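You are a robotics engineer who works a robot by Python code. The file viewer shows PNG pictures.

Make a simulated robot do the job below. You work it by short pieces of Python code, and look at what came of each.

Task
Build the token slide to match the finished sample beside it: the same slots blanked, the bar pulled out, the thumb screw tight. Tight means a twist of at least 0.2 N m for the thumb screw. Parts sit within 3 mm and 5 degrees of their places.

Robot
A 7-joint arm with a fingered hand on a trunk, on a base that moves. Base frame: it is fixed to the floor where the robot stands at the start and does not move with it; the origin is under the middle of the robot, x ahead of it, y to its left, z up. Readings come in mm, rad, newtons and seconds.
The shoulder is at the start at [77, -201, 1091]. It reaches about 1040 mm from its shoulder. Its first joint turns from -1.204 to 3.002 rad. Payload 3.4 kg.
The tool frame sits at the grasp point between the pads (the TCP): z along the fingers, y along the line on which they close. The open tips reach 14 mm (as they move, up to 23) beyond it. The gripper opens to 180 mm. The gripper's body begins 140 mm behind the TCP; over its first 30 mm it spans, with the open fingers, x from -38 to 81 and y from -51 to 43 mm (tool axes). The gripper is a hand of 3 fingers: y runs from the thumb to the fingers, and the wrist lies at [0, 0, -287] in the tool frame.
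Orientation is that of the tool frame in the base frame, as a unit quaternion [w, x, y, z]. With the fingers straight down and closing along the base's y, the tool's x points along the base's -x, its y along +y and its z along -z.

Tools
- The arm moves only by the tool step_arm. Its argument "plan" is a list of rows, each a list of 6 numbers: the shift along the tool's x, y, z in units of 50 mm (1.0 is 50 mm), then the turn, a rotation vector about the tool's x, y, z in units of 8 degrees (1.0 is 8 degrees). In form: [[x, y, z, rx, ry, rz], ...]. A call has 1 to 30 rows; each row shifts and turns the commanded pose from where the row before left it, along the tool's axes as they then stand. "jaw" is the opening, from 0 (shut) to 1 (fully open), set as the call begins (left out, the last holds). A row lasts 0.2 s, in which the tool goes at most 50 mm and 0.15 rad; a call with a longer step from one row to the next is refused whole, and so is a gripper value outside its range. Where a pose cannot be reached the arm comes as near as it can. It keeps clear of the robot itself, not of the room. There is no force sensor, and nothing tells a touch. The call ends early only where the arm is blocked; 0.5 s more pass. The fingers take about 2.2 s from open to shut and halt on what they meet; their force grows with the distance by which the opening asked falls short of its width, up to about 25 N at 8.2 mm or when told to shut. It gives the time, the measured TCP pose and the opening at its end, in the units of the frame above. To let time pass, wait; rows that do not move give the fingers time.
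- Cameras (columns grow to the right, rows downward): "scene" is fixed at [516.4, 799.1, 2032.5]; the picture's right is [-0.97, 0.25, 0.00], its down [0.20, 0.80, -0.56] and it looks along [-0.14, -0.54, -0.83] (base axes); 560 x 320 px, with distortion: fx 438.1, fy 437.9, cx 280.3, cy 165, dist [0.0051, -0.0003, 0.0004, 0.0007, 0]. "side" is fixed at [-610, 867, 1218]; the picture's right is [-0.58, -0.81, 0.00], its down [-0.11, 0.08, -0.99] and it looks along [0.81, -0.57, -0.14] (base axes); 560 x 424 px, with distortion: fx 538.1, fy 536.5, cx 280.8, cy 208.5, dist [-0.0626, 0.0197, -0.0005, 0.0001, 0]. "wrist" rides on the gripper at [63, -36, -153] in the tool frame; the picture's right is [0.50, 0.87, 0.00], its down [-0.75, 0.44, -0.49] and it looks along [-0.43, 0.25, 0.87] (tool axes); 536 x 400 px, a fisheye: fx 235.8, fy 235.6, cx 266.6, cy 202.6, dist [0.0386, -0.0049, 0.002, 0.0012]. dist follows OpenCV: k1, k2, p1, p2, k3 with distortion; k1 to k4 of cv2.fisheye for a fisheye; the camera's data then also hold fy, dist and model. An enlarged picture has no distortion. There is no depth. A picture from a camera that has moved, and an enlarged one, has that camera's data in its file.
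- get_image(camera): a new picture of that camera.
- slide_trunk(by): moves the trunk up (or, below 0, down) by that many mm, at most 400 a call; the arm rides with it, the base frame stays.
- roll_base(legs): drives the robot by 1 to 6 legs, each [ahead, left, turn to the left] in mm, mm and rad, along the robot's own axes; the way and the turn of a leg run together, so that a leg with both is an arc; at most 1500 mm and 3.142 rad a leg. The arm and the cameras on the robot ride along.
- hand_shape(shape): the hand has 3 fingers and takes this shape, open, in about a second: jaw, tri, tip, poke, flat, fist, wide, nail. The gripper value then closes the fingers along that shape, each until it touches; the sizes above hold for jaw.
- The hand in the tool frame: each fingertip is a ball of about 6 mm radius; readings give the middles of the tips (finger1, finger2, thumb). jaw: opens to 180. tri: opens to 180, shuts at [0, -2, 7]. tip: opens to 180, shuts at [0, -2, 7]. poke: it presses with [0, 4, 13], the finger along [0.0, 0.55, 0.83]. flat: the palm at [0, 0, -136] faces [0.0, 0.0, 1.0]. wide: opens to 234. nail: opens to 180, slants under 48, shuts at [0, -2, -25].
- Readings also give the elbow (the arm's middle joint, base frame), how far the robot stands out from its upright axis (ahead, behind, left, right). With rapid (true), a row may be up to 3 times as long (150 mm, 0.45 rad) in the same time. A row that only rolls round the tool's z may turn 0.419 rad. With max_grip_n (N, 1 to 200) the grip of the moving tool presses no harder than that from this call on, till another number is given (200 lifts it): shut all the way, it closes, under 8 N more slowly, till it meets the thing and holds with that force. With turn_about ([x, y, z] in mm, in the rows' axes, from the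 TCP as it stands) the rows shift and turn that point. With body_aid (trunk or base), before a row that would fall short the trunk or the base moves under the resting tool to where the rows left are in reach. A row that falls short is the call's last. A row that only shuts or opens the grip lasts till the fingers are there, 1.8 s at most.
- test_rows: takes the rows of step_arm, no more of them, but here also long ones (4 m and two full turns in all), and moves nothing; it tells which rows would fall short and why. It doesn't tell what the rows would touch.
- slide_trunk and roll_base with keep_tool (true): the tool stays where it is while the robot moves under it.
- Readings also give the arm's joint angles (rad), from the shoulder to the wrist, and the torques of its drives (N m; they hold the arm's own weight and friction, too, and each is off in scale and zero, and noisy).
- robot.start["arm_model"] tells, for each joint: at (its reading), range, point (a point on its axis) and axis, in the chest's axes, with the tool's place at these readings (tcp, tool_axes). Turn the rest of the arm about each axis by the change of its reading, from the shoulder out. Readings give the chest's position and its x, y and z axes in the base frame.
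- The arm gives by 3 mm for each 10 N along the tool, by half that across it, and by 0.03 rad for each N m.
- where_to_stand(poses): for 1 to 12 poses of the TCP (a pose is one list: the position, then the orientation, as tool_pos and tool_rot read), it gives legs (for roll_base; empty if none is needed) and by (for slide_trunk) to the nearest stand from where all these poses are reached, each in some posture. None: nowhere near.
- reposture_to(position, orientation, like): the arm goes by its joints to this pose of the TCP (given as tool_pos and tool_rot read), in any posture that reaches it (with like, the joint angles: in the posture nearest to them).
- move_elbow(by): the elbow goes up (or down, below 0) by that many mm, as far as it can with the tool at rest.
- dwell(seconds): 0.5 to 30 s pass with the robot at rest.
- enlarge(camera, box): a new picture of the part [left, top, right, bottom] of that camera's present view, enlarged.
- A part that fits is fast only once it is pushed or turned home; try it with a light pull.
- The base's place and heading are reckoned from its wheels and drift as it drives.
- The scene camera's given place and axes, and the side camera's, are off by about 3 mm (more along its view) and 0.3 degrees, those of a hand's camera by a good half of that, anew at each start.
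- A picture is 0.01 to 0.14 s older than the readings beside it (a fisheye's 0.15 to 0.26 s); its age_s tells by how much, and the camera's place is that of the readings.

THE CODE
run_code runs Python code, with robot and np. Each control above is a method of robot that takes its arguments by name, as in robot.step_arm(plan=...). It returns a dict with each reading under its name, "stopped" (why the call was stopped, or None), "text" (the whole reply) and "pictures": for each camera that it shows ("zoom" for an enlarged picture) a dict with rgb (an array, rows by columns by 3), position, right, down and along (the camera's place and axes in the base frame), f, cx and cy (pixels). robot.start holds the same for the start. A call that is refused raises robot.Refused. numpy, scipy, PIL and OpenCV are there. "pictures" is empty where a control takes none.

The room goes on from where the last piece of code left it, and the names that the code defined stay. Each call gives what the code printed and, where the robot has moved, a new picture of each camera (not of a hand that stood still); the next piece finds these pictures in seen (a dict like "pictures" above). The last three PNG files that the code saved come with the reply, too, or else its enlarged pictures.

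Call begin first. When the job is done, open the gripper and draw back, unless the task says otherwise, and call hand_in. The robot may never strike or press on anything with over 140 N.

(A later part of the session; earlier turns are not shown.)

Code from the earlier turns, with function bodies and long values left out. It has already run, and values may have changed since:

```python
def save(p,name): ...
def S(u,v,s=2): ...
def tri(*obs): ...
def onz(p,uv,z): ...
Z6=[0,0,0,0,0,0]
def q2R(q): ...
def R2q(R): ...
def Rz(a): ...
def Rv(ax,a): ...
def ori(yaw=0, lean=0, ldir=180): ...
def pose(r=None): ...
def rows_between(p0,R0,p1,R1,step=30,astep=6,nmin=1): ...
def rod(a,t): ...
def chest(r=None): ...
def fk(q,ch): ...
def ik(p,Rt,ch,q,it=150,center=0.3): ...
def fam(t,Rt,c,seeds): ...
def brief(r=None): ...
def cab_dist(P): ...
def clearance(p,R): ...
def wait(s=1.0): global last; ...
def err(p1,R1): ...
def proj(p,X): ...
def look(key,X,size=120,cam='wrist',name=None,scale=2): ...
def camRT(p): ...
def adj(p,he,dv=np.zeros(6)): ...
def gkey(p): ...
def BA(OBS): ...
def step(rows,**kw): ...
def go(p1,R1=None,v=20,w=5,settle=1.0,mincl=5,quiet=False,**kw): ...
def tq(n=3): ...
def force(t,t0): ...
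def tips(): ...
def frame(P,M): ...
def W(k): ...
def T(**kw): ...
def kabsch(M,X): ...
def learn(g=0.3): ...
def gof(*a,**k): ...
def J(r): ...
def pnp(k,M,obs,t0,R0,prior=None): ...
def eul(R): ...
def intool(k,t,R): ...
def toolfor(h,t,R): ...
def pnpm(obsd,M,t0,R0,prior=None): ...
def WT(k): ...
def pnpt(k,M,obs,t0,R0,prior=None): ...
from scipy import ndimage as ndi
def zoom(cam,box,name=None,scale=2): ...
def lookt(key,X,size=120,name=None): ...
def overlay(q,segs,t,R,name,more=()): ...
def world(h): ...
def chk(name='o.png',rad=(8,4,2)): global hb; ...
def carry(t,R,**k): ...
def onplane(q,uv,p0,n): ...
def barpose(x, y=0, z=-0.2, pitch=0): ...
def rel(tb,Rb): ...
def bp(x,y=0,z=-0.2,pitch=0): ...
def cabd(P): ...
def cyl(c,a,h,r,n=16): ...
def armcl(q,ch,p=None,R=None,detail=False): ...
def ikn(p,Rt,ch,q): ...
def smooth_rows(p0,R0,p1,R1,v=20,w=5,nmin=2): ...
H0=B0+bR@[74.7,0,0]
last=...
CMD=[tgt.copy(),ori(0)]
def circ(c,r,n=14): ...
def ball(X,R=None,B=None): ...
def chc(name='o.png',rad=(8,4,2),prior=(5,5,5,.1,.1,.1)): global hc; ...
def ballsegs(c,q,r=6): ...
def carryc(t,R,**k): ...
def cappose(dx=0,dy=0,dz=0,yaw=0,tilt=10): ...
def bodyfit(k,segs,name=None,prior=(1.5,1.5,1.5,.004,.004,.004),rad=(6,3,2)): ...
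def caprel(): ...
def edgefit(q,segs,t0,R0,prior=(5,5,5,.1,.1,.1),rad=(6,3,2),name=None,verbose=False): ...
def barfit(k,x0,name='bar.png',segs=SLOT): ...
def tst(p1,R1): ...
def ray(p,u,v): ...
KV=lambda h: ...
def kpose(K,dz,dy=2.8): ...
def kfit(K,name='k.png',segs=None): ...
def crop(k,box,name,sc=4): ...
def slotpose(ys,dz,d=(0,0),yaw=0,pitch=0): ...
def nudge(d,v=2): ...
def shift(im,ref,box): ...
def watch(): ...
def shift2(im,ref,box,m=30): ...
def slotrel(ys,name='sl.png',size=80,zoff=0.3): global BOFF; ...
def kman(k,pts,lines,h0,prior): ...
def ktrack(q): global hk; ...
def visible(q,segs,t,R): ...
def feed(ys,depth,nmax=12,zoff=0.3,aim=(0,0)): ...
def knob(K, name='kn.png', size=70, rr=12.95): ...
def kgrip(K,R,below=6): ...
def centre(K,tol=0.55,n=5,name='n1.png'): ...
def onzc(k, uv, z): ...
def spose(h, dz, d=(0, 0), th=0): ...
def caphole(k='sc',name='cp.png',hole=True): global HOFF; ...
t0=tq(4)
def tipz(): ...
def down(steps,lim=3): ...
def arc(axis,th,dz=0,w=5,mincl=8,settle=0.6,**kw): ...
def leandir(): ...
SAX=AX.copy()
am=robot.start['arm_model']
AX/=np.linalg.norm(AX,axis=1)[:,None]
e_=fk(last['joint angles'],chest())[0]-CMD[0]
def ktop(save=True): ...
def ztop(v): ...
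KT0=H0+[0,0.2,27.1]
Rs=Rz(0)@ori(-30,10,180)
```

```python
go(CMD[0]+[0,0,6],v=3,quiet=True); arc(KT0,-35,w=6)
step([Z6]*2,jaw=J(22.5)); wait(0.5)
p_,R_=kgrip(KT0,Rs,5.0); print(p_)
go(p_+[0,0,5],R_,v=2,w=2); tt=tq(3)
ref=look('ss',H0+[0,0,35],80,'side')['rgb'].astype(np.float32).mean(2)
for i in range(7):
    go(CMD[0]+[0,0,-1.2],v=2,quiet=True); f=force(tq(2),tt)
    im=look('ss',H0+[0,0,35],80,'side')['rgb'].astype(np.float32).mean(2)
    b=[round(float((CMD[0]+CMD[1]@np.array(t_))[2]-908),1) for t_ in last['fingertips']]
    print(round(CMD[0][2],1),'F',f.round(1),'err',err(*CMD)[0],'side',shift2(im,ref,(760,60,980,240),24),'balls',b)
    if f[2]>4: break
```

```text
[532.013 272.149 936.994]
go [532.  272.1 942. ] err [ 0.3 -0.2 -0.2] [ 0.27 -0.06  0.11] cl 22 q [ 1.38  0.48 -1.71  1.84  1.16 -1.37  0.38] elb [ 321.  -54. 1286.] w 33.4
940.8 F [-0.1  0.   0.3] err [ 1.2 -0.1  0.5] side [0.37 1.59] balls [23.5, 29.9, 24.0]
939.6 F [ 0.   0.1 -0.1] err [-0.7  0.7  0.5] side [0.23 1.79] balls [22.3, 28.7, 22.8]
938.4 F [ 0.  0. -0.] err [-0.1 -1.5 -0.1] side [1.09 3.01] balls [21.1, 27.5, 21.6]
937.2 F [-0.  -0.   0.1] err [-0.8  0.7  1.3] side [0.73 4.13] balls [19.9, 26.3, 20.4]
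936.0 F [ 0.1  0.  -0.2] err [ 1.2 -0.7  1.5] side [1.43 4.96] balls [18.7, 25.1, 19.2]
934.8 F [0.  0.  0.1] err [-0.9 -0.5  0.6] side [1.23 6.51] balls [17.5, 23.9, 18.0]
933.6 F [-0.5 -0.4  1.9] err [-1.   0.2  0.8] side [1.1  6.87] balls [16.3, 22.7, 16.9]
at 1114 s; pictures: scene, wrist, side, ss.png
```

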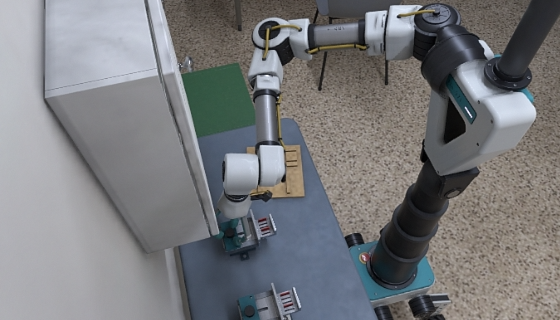

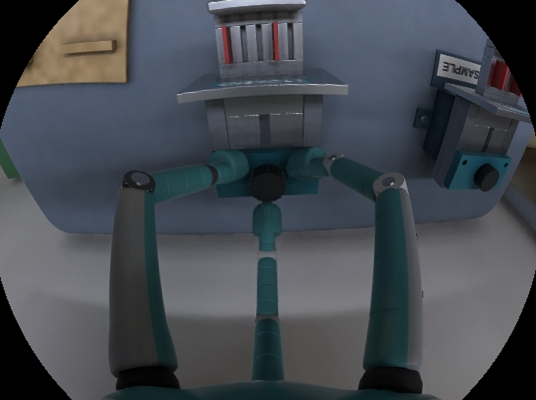

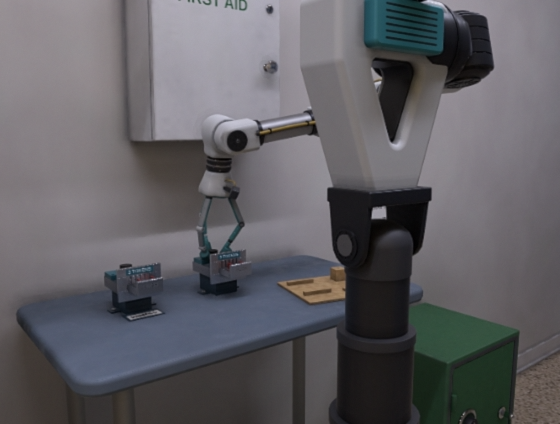

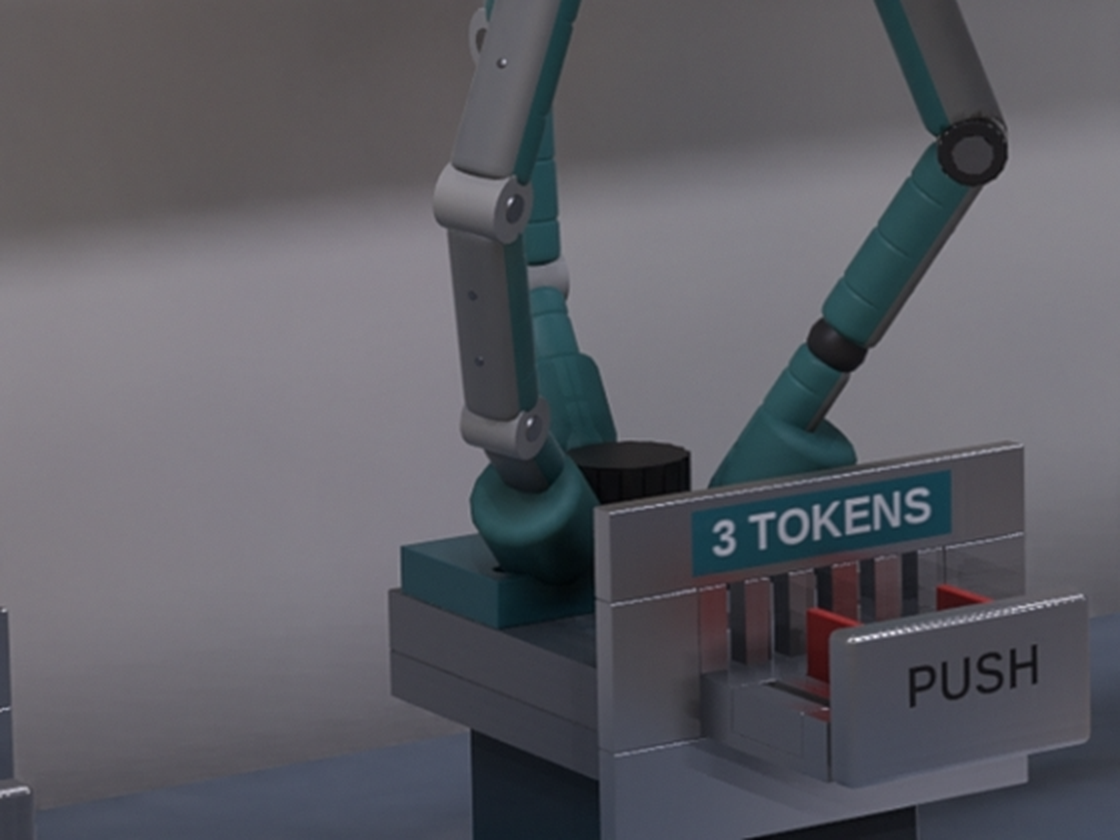

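```python
go(p_,R_,v=2,quiet=True); res=[]
for th in (0,38,-76,76,-76,38):
    if th: arc(KT0,th,w=6,settle=0.8)
    Kc=knob(KT0,'n1.png'); res.append((leandir()[1],*(Kc-KT0)[:2],*err(*CMD)[0]))
print(np.round(res,1))
```

```text
knob [532.8 272.1 935.1] rel K [-0.41 -0.05  0.  ] n 93 res 0.18
knob [532.4 272.6 935.1] rel K [-0.84  0.45  0.  ] n 90 res 0.16
knob [533.7 272.7 935.1] rel K [0.49 0.59 0.  ] n 89 res 0.15
knob [532.5 272.5 935.1] rel K [-0.77  0.39  0.  ] n 90 res 0.16
knob [531.9 272.  935.1] rel K [-1.35 -0.11  0.  ] n 88 res 0.15
knob [533.3 273.1 935.1] rel K [0.08 0.95 0.  ] n 93 res 0.17
[[180.   -0.4  -0.   -0.9  -1.3   0.9]
 [218.   -0.8   0.4   0.5  -1.    0.5]
 [142.    0.5   0.6  -2.6  -0.9   0.4]
 [218.   -0.8   0.4   0.2  -1.9   1. ]
 [142.   -1.3  -0.1   0.3   1.3   0.8]
 [180.    0.1   1.   -1.1  -2.    0. ]]
at 1137 s; pictures: scene, wrist, side, n1.png
```

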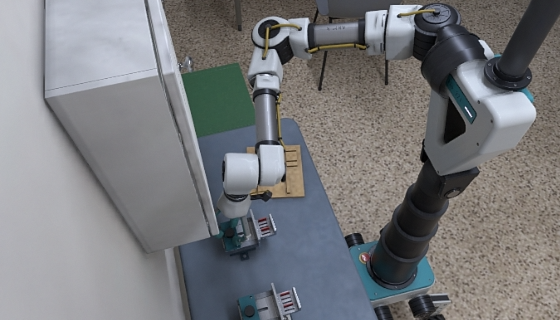

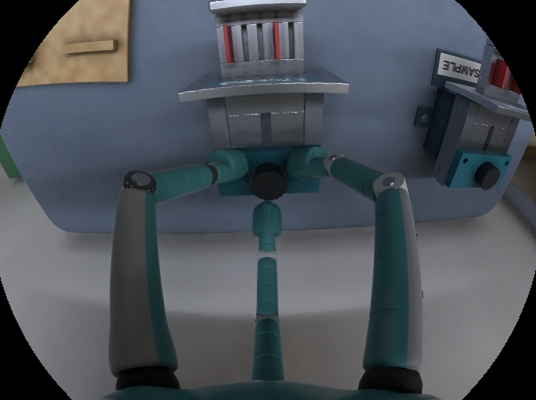

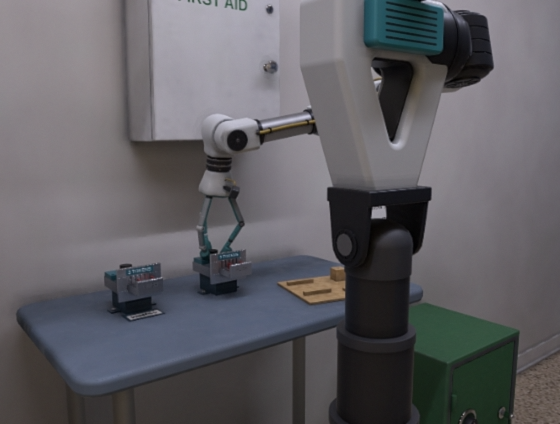

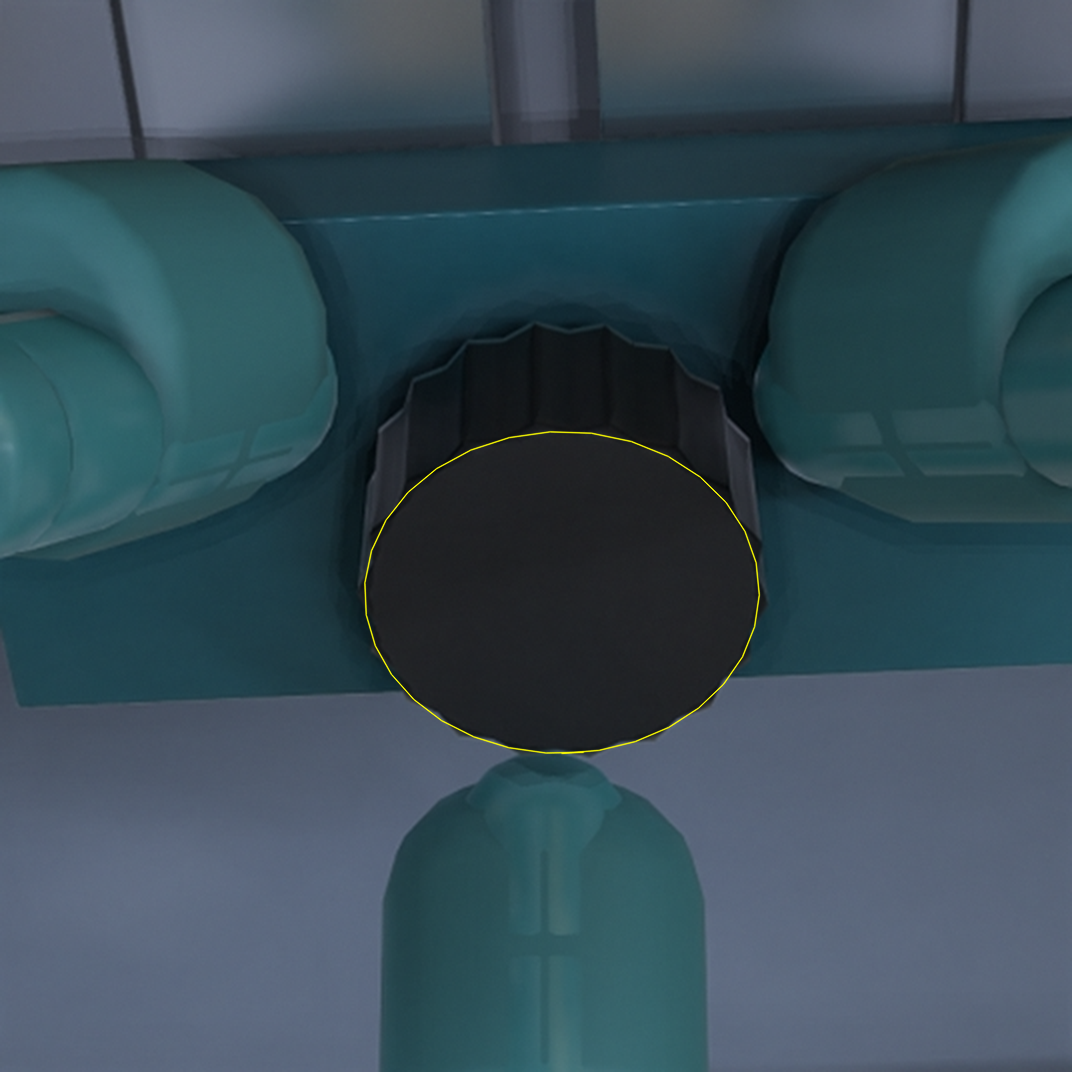

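```python
KA=KT0+[-0.4,0.4,0]; TOP=27.1; LOG=[]
def hpose(th,m,al=10): 
    R=Rz(th)@ori(-30,al,180); return np.array([KA[0],KA[1],908+m])-R@[0,0,7],R
def stroke(half=38,grip=7,al=10,ropen=23,w=6):
    global TOP
    m=max(TOP-6,19.3); th0=leandir()[1]-180
    p1,R1=hpose(half,m,al)
    if abs(th0-half)>1: arc(KA,half-th0,dz=p1[2]-CMD[0][2],w=8,settle=0)
    go(p1,R1,v=2,w=2,quiet=True,settle=0.5)
    step([Z6]*5,jaw=0,max_grip_n=grip); wait(0.5); w0=last['gripper_width']
    assert 22<w0<30,w0
    arc(KA,-2*half,dz=0,w=w,settle=0.5)
    ta=np.array([wait(0.5)['joint torques'] for _ in range(3)]); ft=np.array(last['fingertips']); w1=last['gripper_width']
    lookt('sd',[0,0,12],70)
    step([Z6]*2,jaw=J(ropen)); wait(0.5)
    tb=np.array([wait(0.5)['joint torques'] for _ in range(2)])
    v=ktop(); TOP=27.3-(v-440)/4.88
    az=(np.degrees(np.arctan2(ft[:,1],ft[:,0]))-[30,150,-90]).round(0)
    print('t',round(last['t']),'top',round(TOP,2),'w',w0,w1,'J7 hold',ta[:,6].round(3),'free',tb[:,6].round(3),'F',force(ta.mean(0),tb.mean(0)).round(1),'az',az,'z',ft[:,2]); LOG.append((TOP,ta,tb))
for i in range(4): stroke()
```

```text
t 1152 top 26.97 w 24.4 23.1 J7 hold [ 0.02  0.   -0.01] free [-0.03 -0.04] F [-1.  -0.6 -1.6] az [-2.  0. -0.] z [7.1 6.9 7.2]
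t 1168 top 26.79 w 23.0 23.0 J7 hold [ 0.    0.01 -0.01] free [-0.04 -0.01] F [ 0.  -2.  -2.4] az [ 1.  0. -1.] z [7.5 7.6 7.4]
t 1184 top 26.58 w 23.9 25.8 J7 hold [ 0.01  0.01 -0.02] free [-0.05 -0.04] F [ 1.8 -0.9 -0.1] az [ 3. -1.  1.] z [5.8 6.6 7.4]
t 1202 top 26.4 w 23.1 23.0 J7 hold [-0.02 -0.05 -0.03] free [-0.04 -0.03] F [-2.3 -0.6 -4. ] az [ 1. -0. -1.] z [6.9 6.8 7.3]
at 1202 s; pictures: scene, wrist, side, sd.png, ss.png
```

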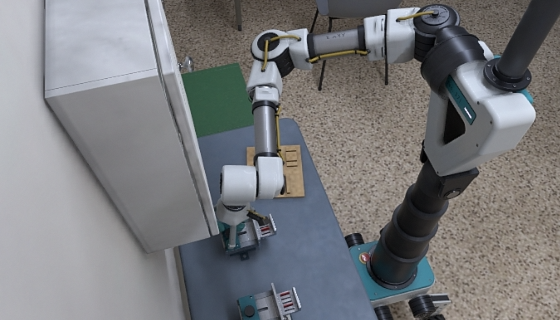

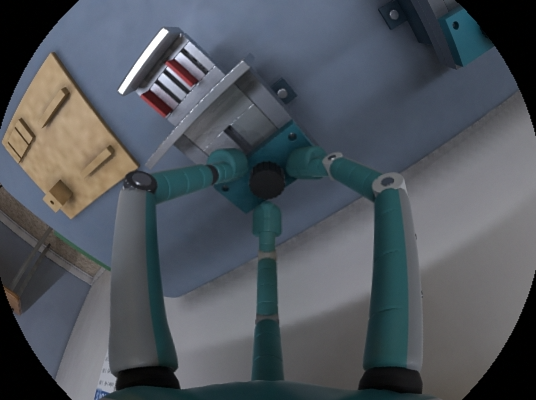

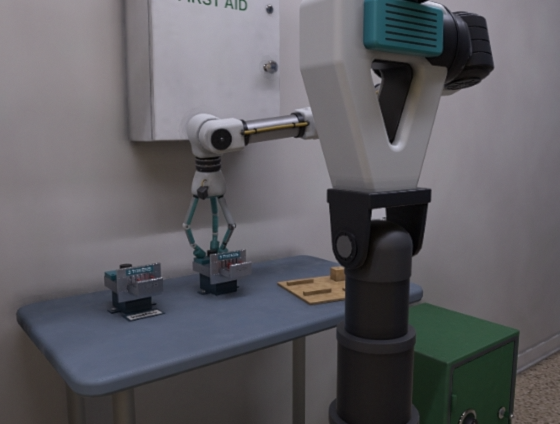

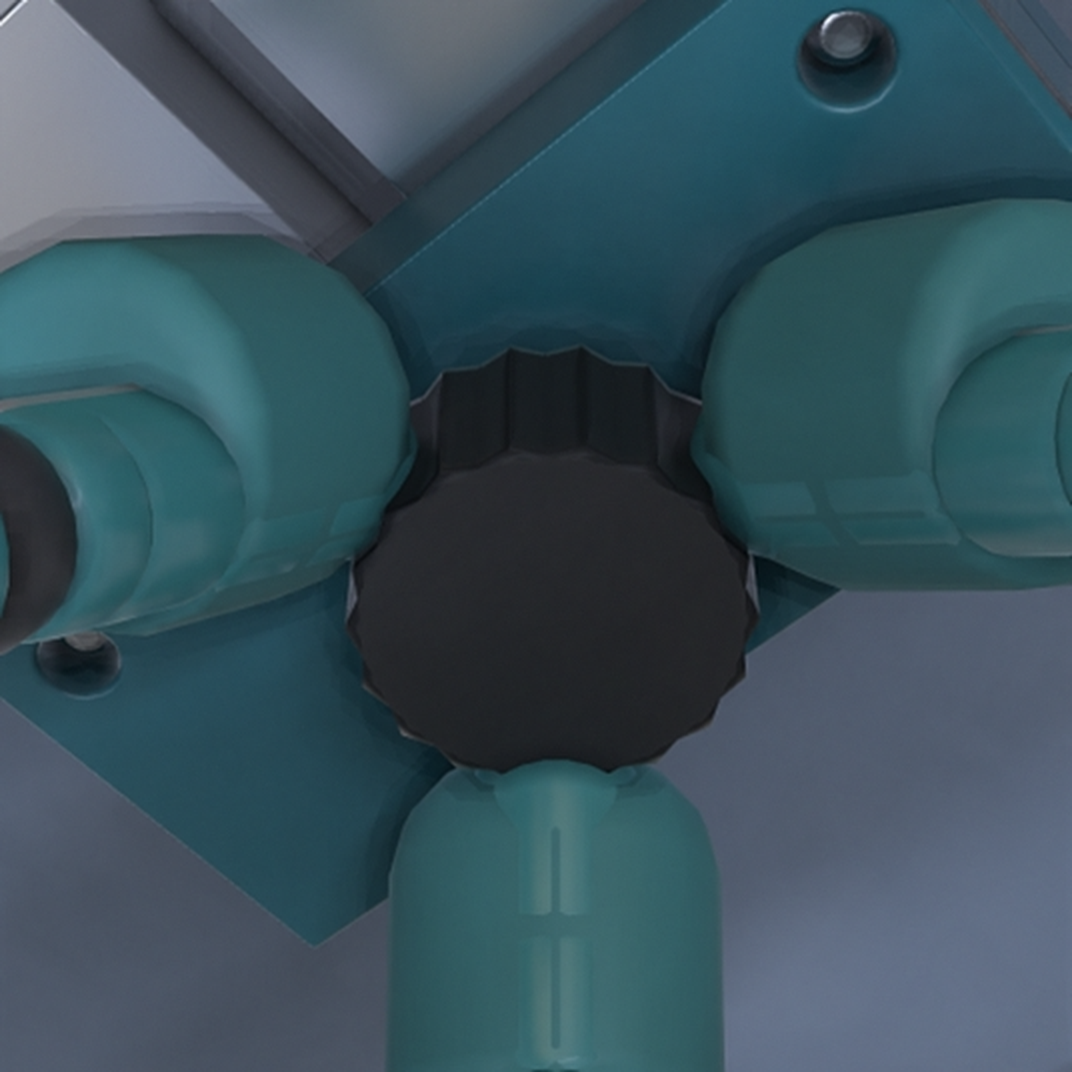

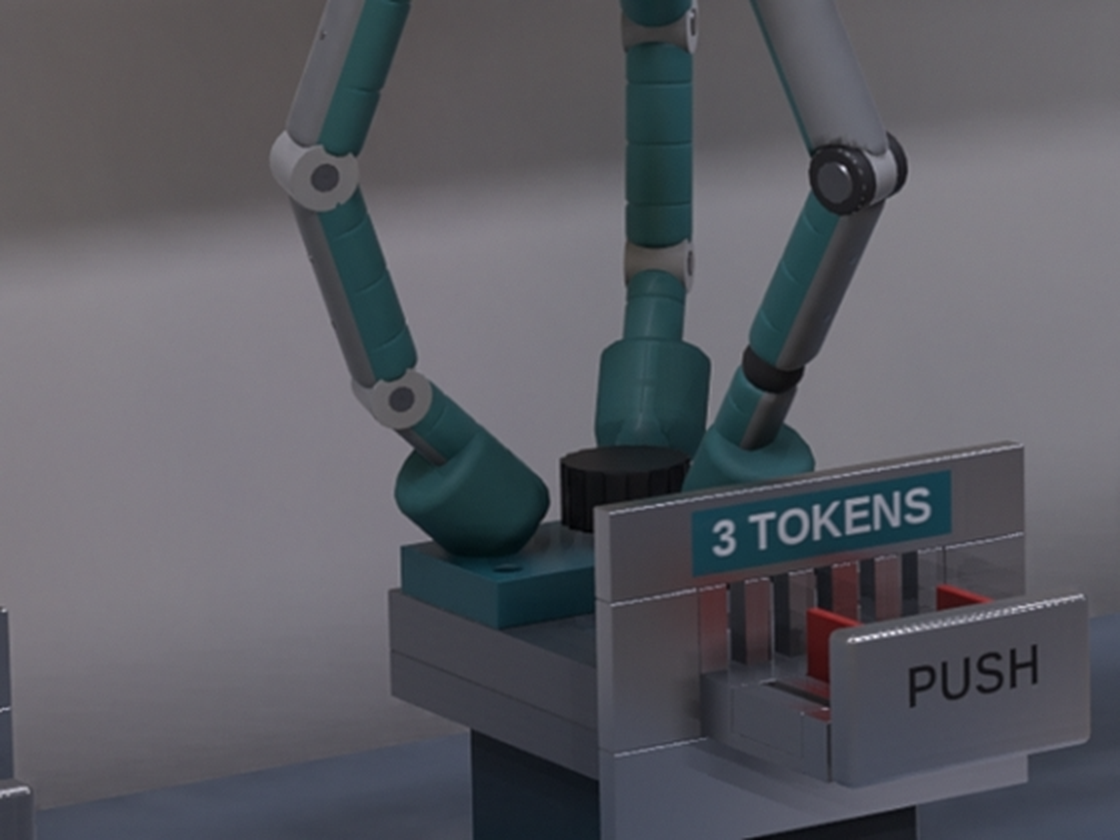

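```python
for i in range(7):
    stroke()
    if LOG[-1][1][:,6].mean()-LOG[-1][2][:,6].mean()>0.1 or LOG[-2][0]-LOG[-1][0]<0.08: break
```

```text
t 1218 top 26.19 w 23.4 23.0 J7 hold [0.01 0.   0.01] free [ 0.   -0.04] F [ 2.2 -1.9 -1.3] az [2. 3. 1.] z [7.  7.5 7.3]
t 1233 top 25.97 w 23.1 22.8 J7 hold [-0.01  0.01  0.01] free [-0.01 -0.03] F [ 3.5 -0.1 -0.3] az [ 0. -0.  2.] z [7.4 7.4 7.3]
t 1249 top 25.76 w 23.7 23.8 J7 hold [ 0.01 -0.02  0.03] free [-0.03 -0.04] F [-0.6  0.   0.1] az [-0.  2. -2.] z [7.1 7.1 7. ]
t 1265 top 25.6 w 23.4 22.5 J7 hold [ 0.   -0.01 -0.01] free [-0.04 -0.06] F [-1.  -2.9 -2.1] az [ 1.  3. -1.] z [7.2 6.8 7.2]
t 1281 top 25.37 w 23.6 23.6 J7 hold [ 0.01 -0.01 -0.04] free [-0.04 -0.02] F [-1.3 -3.5  0. ] az [ 0. -1. -1.] z [7.8 6.7 7. ]
t 1297 top 25.19 w 23.0 23.7 J7 hold [-0.04  0.    0.  ] free [-0.03 -0.01] F [ 0.8 -2.6 -1.5] az [-2.  2. -1.] z [6.2 6.8 6.8]
t 1313 top 25.03 w 23.7 23.9 J7 hold [ 0.   -0.01  0.03] free [-0.03 -0.03] F [ 1.4 -3.1  0.3] az [ 5. -3. -0.] z [6.8 7.6 7. ]
at 1313 s; pictures: scene, wrist, side, sd.png, ss.png
```

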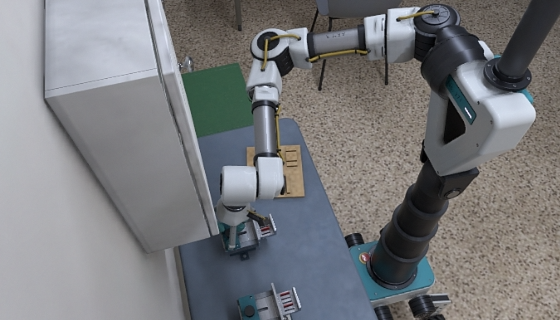

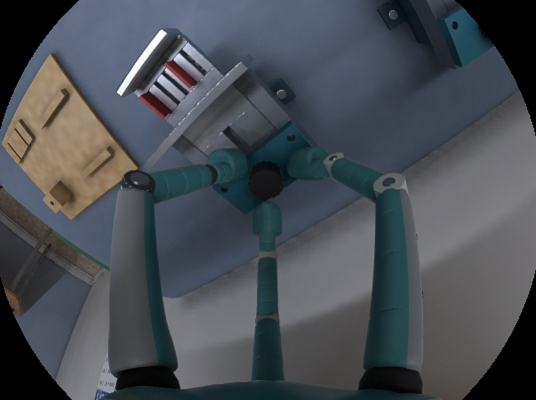

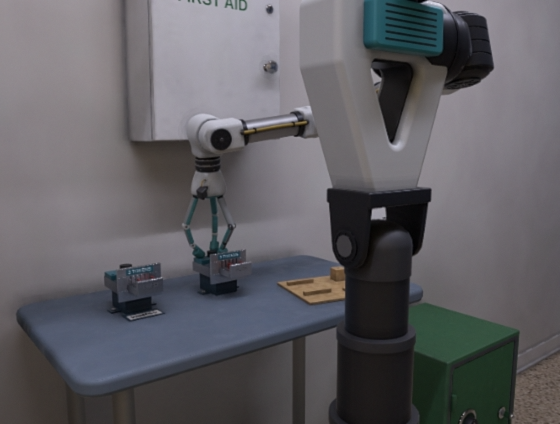

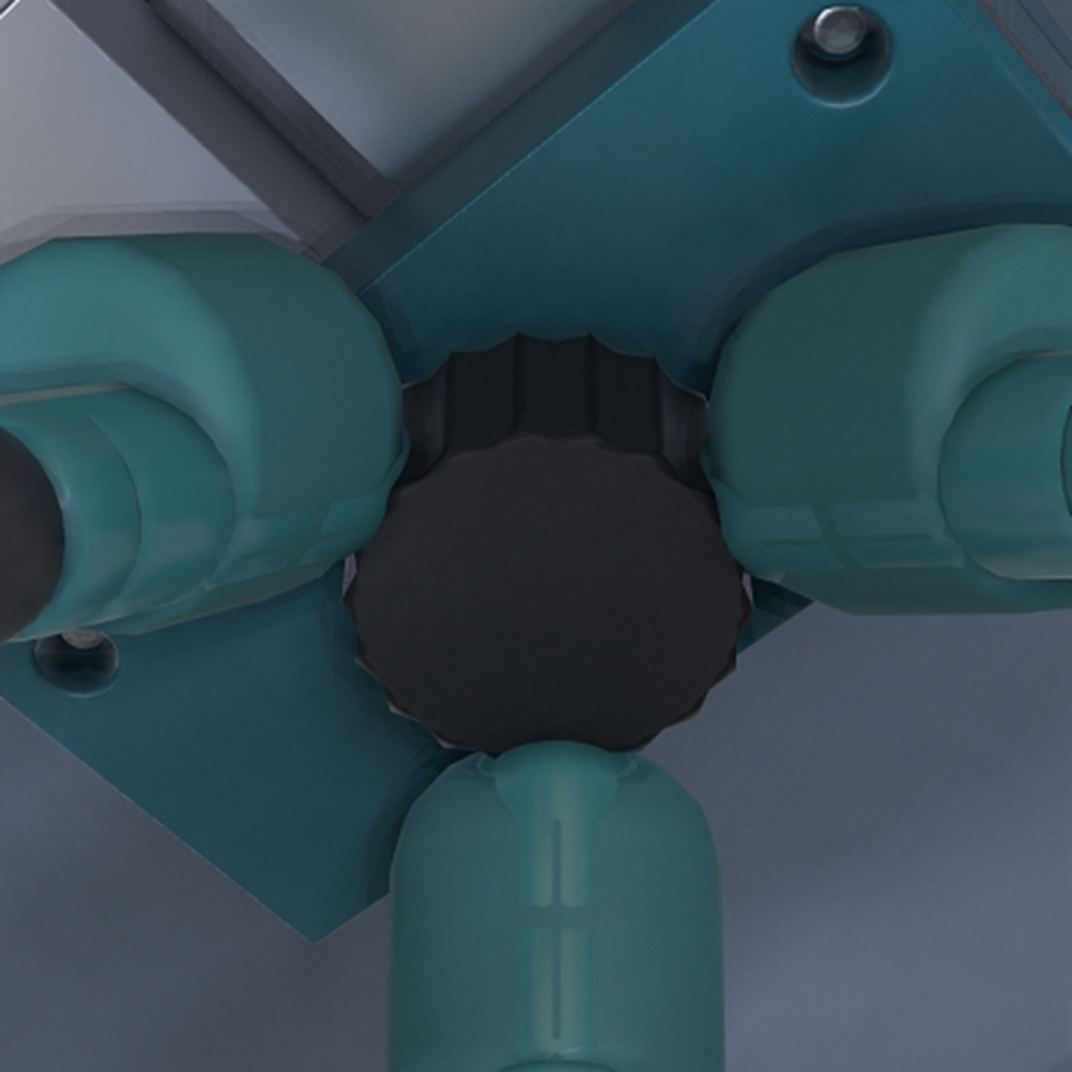

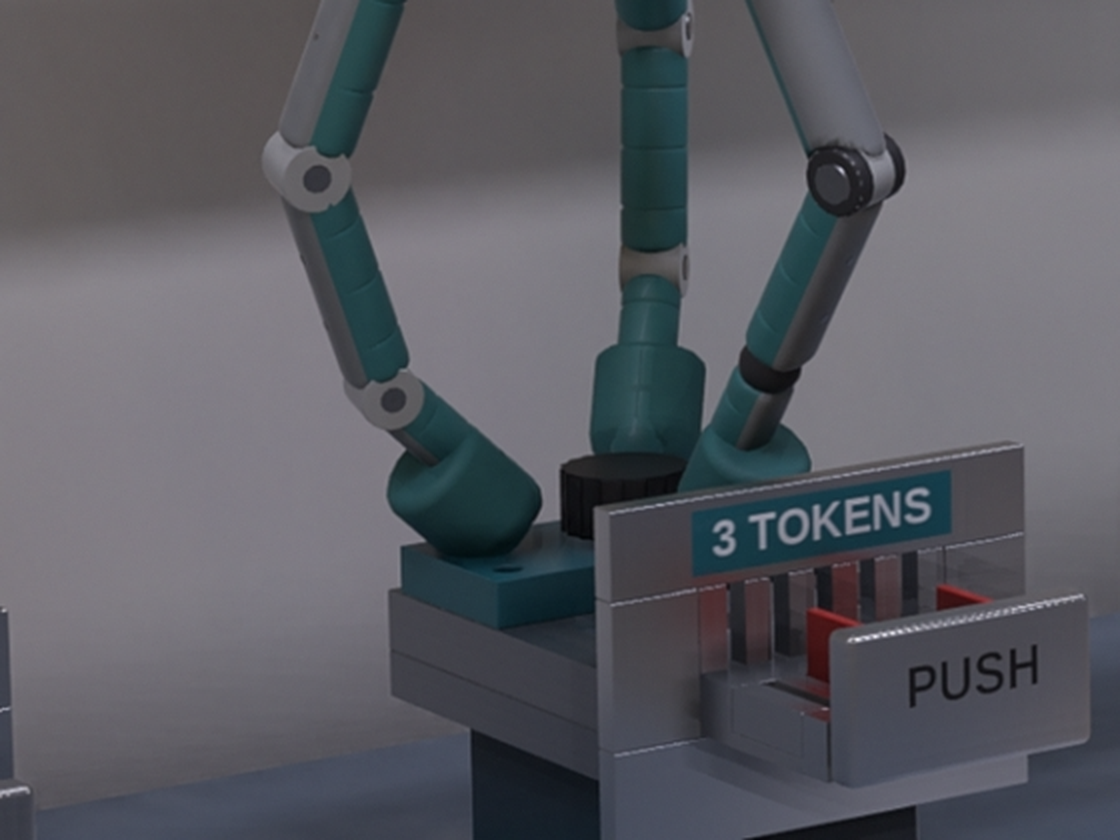

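```python
def windback(half,m,al):
    th0=leandir()[1]-180
    go(*hpose(th0 if abs(th0)<half else np.sign(th0)*half,m+1.3,al),v=2,w=3,quiet=True,settle=0)
    th0=leandir()[1]-180
    if abs(th0-half)>1: arc(KA,half-th0,w=8,settle=0,mincl=6)
    go(*hpose(half,m,al),v=2,w=2,quiet=True,settle=0.5)
def stroke(half,m,al,grip=7,ropen=22.5,w=6):
    global TOP
    windback(half,m,al)
    step([Z6]*5,jaw=0,max_grip_n=grip); wait(0.5); w0=last['gripper_width']
    assert 21<w0<30,w0
    arc(KA,-2*half,dz=0,w=w,settle=0.5,mincl=6)
    ta=np.array([wait(0.5)['joint torques'] for _ in range(3)]); ft=np.array(last['fingertips']); w1=last['gripper_width']
    lookt('sd',[0,0,12],70); look('sg',H0+[0,0,35],80,'side')
    step([Z6]*2,jaw=J(ropen)); wait(0.5)
    tb=np.array([wait(0.5)['joint torques'] for _ in range(2)])
    v=ktop(); TOP=27.3-(v-440)/4.88
    az=(np.degrees(np.arctan2(ft[:,1],ft[:,0]))-[30,150,-90]).round(0)
    print('t',round(last['t']),'top',round(TOP,2),'w',w0,w1,'J7 hold',ta[:,6].round(3),'free',tb[:,6].round(3),'F',force(ta.mean(0),tb.mean(0)).round(1),'az',az,'z',ft[:,2]); LOG.append((TOP,ta,tb))
    return ta[:,6].mean()-tb[:,6].mean()
for i in range(5):
    if abs(stroke(32,18.5,9))>0.1: break
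```

```text
t 1330 top 24.84 w 24.1 24.9 J7 hold [ 0.    0.   -0.01] free [-0.02  0.  ] F [ 0.2 -0.7 -3.6] az [ 0. -0.  0.] z [6.9 7.1 7.5]
t 1345 top 24.64 w 22.8 22.6 J7 hold [ 0.    0.01 -0.02] free [-0.02 -0.01] F [ 0.6 -2.5 -1.6] az [ 5. -0.  0.] z [7.1 8.  7.4]
t 1360 top 24.47 w 24.1 22.9 J7 hold [ 0.    0.   -0.01] free [-0.02 -0.04] F [ 1.  -2.8 -1.6] az [-1.  2.  1.] z [6.3 7.1 7.6]
t 1377 top 24.31 w 23.3 23.6 J7 hold [-0.01  0.01  0.04] free [-0.03 -0.03] F [-2.2 -2.3 -2.4] az [-3.  0.  1.] z [7.  7.2 6.2]
t 1392 top 24.12 w 24.6 24.0 J7 hold [ 0.   -0.02  0.  ] free [-0.01 -0.02] F [-1.8 -2.6 -1.7] az [ 1. -1. -3.] z [7.8 7.6 7.2]
at 1392 s; pictures: scene, wrist, side, sd.png, sg.png, ss.png
```

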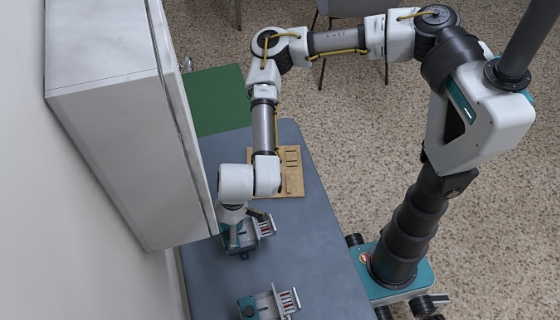

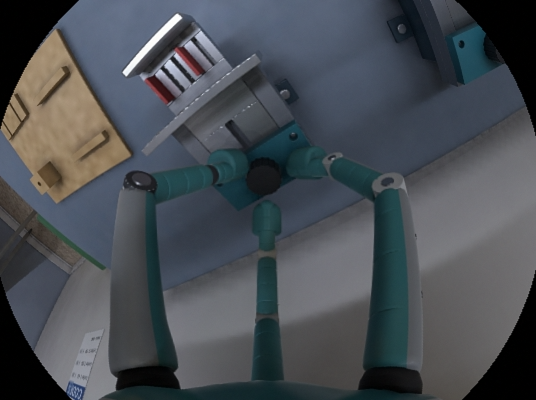

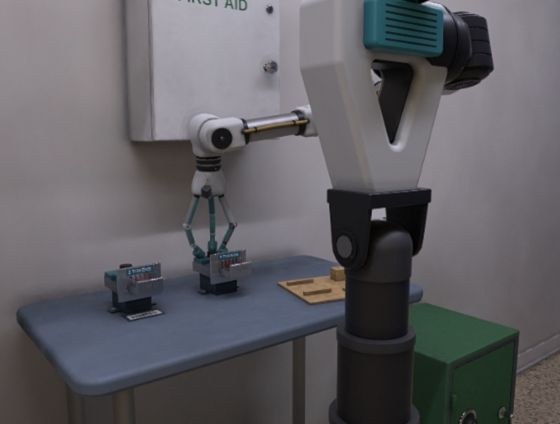

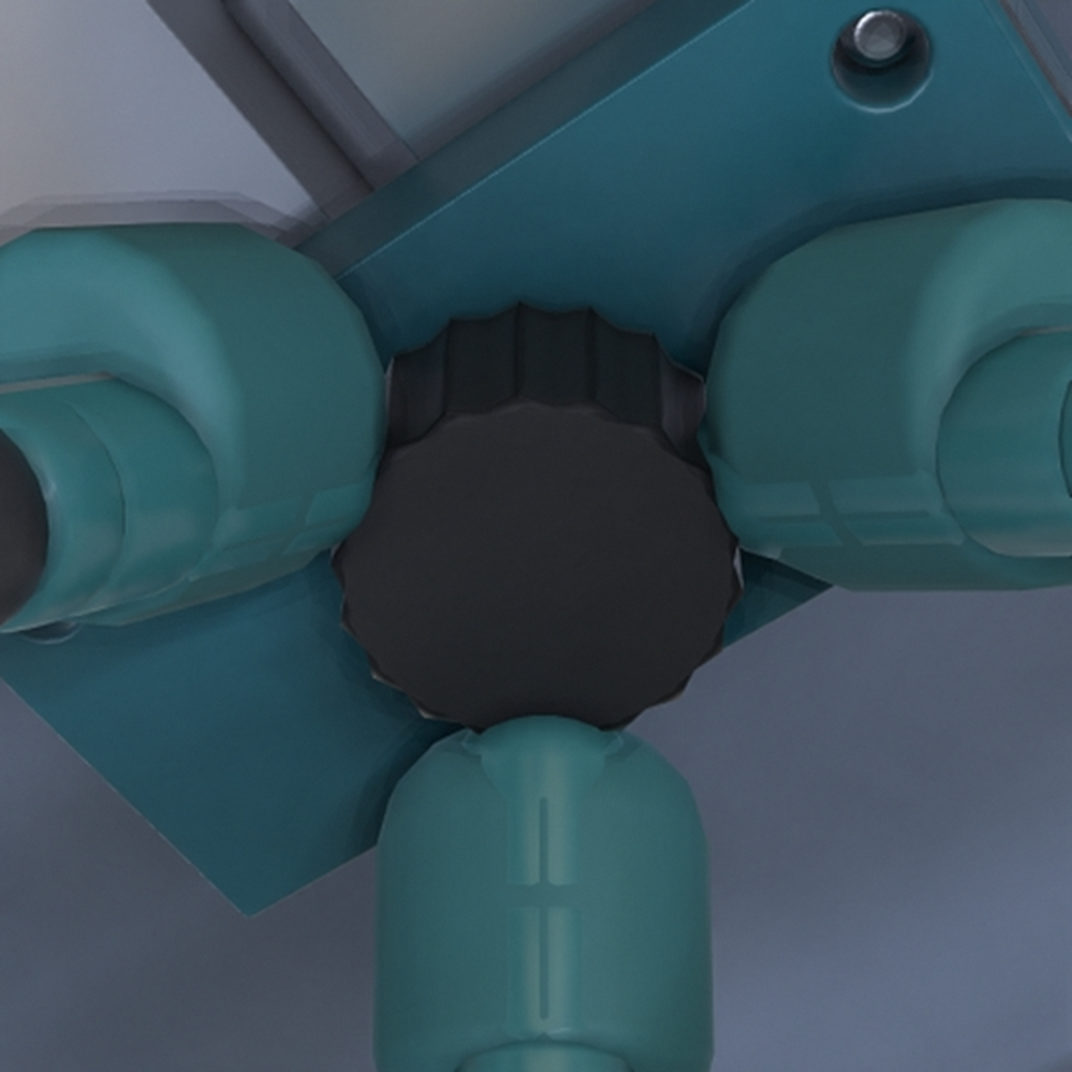

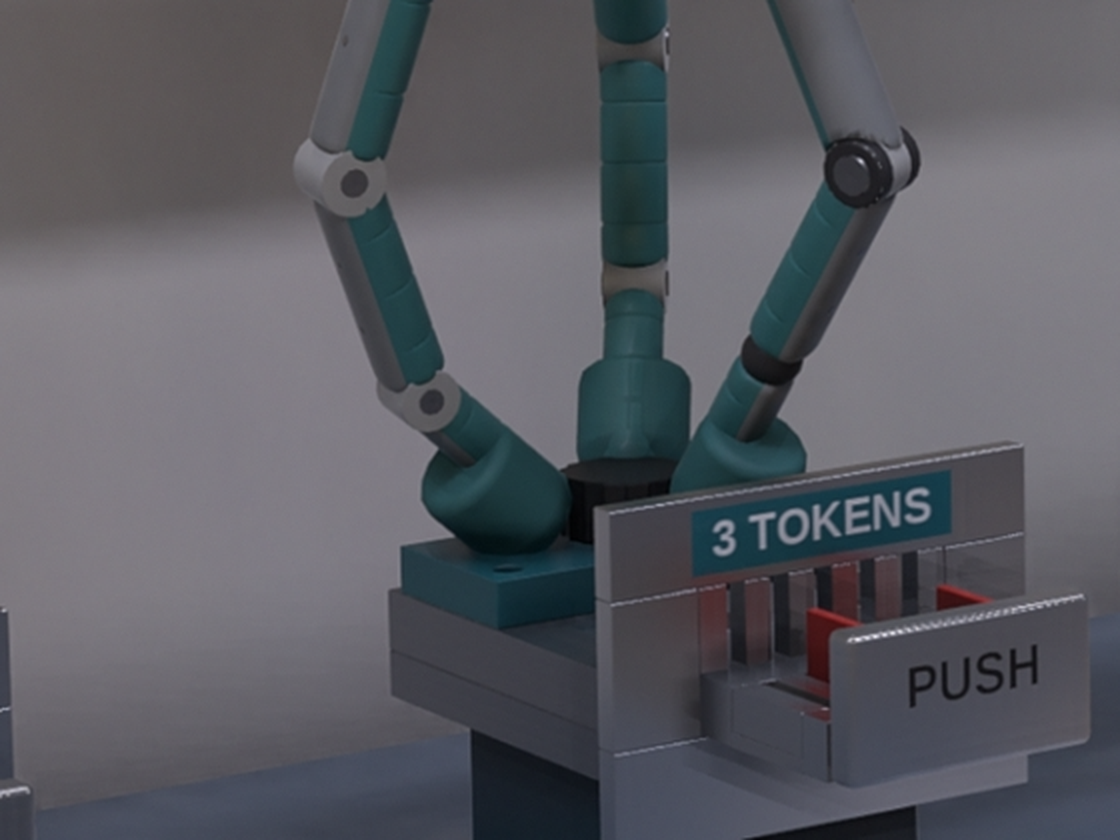

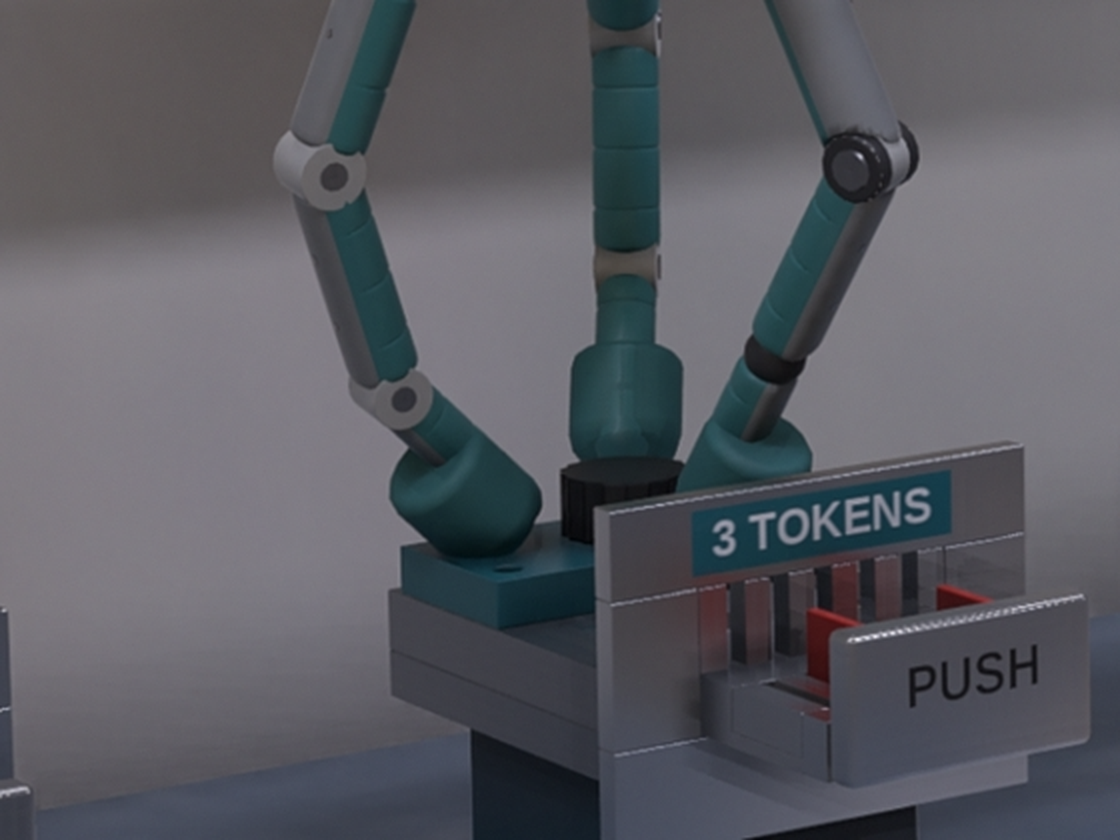

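```python
for i in range(8):
    if abs(stroke(23,17.7,8,grip=7,w=5))>0.08: break
```

```text
t 1407 top 24.02 w 22.1 22.4 J7 hold [ 0.02  0.02 -0.01] free [-0.02 -0.04] F [-1.7 -2.9 -1.6] az [-3.  2.  1.] z [6.2 7.7 7.4]
t 1421 top 23.88 w 22.1 22.0 J7 hold [0.01 0.02 0.01] free [-0.02 -0.01] F [ 0.1 -4.4 -1.5] az [-1.  0. -0.] z [6.9 7.6 8.8]
t 1435 top 23.73 w 21.5 22.1 J7 hold [-0.01  0.   -0.01] free [-0.02 -0.03] F [-2.3 -3.  -0.8] az [1. 0. 1.] z [6.6 6.8 6.5]
t 1449 top 23.63 w 22.9 23.3 J7 hold [0.01 0.04 0.04] free [-0.02 -0.04] F [-1.1 -5.4 -0. ] az [-2.  2.  0.] z [6.4 7.7 7.1]
t 1464 top 23.55 w 24.6 23.7 J7 hold [0.05 0.08 0.07] free [-0.05 -0.02] F [-0.2 -2.9 -2. ] az [-4.  8. -1.] z [6.8 6.9 7.5]
at 1465 s; pictures: scene, wrist, side, sd.png, sg.png, ss.png
```

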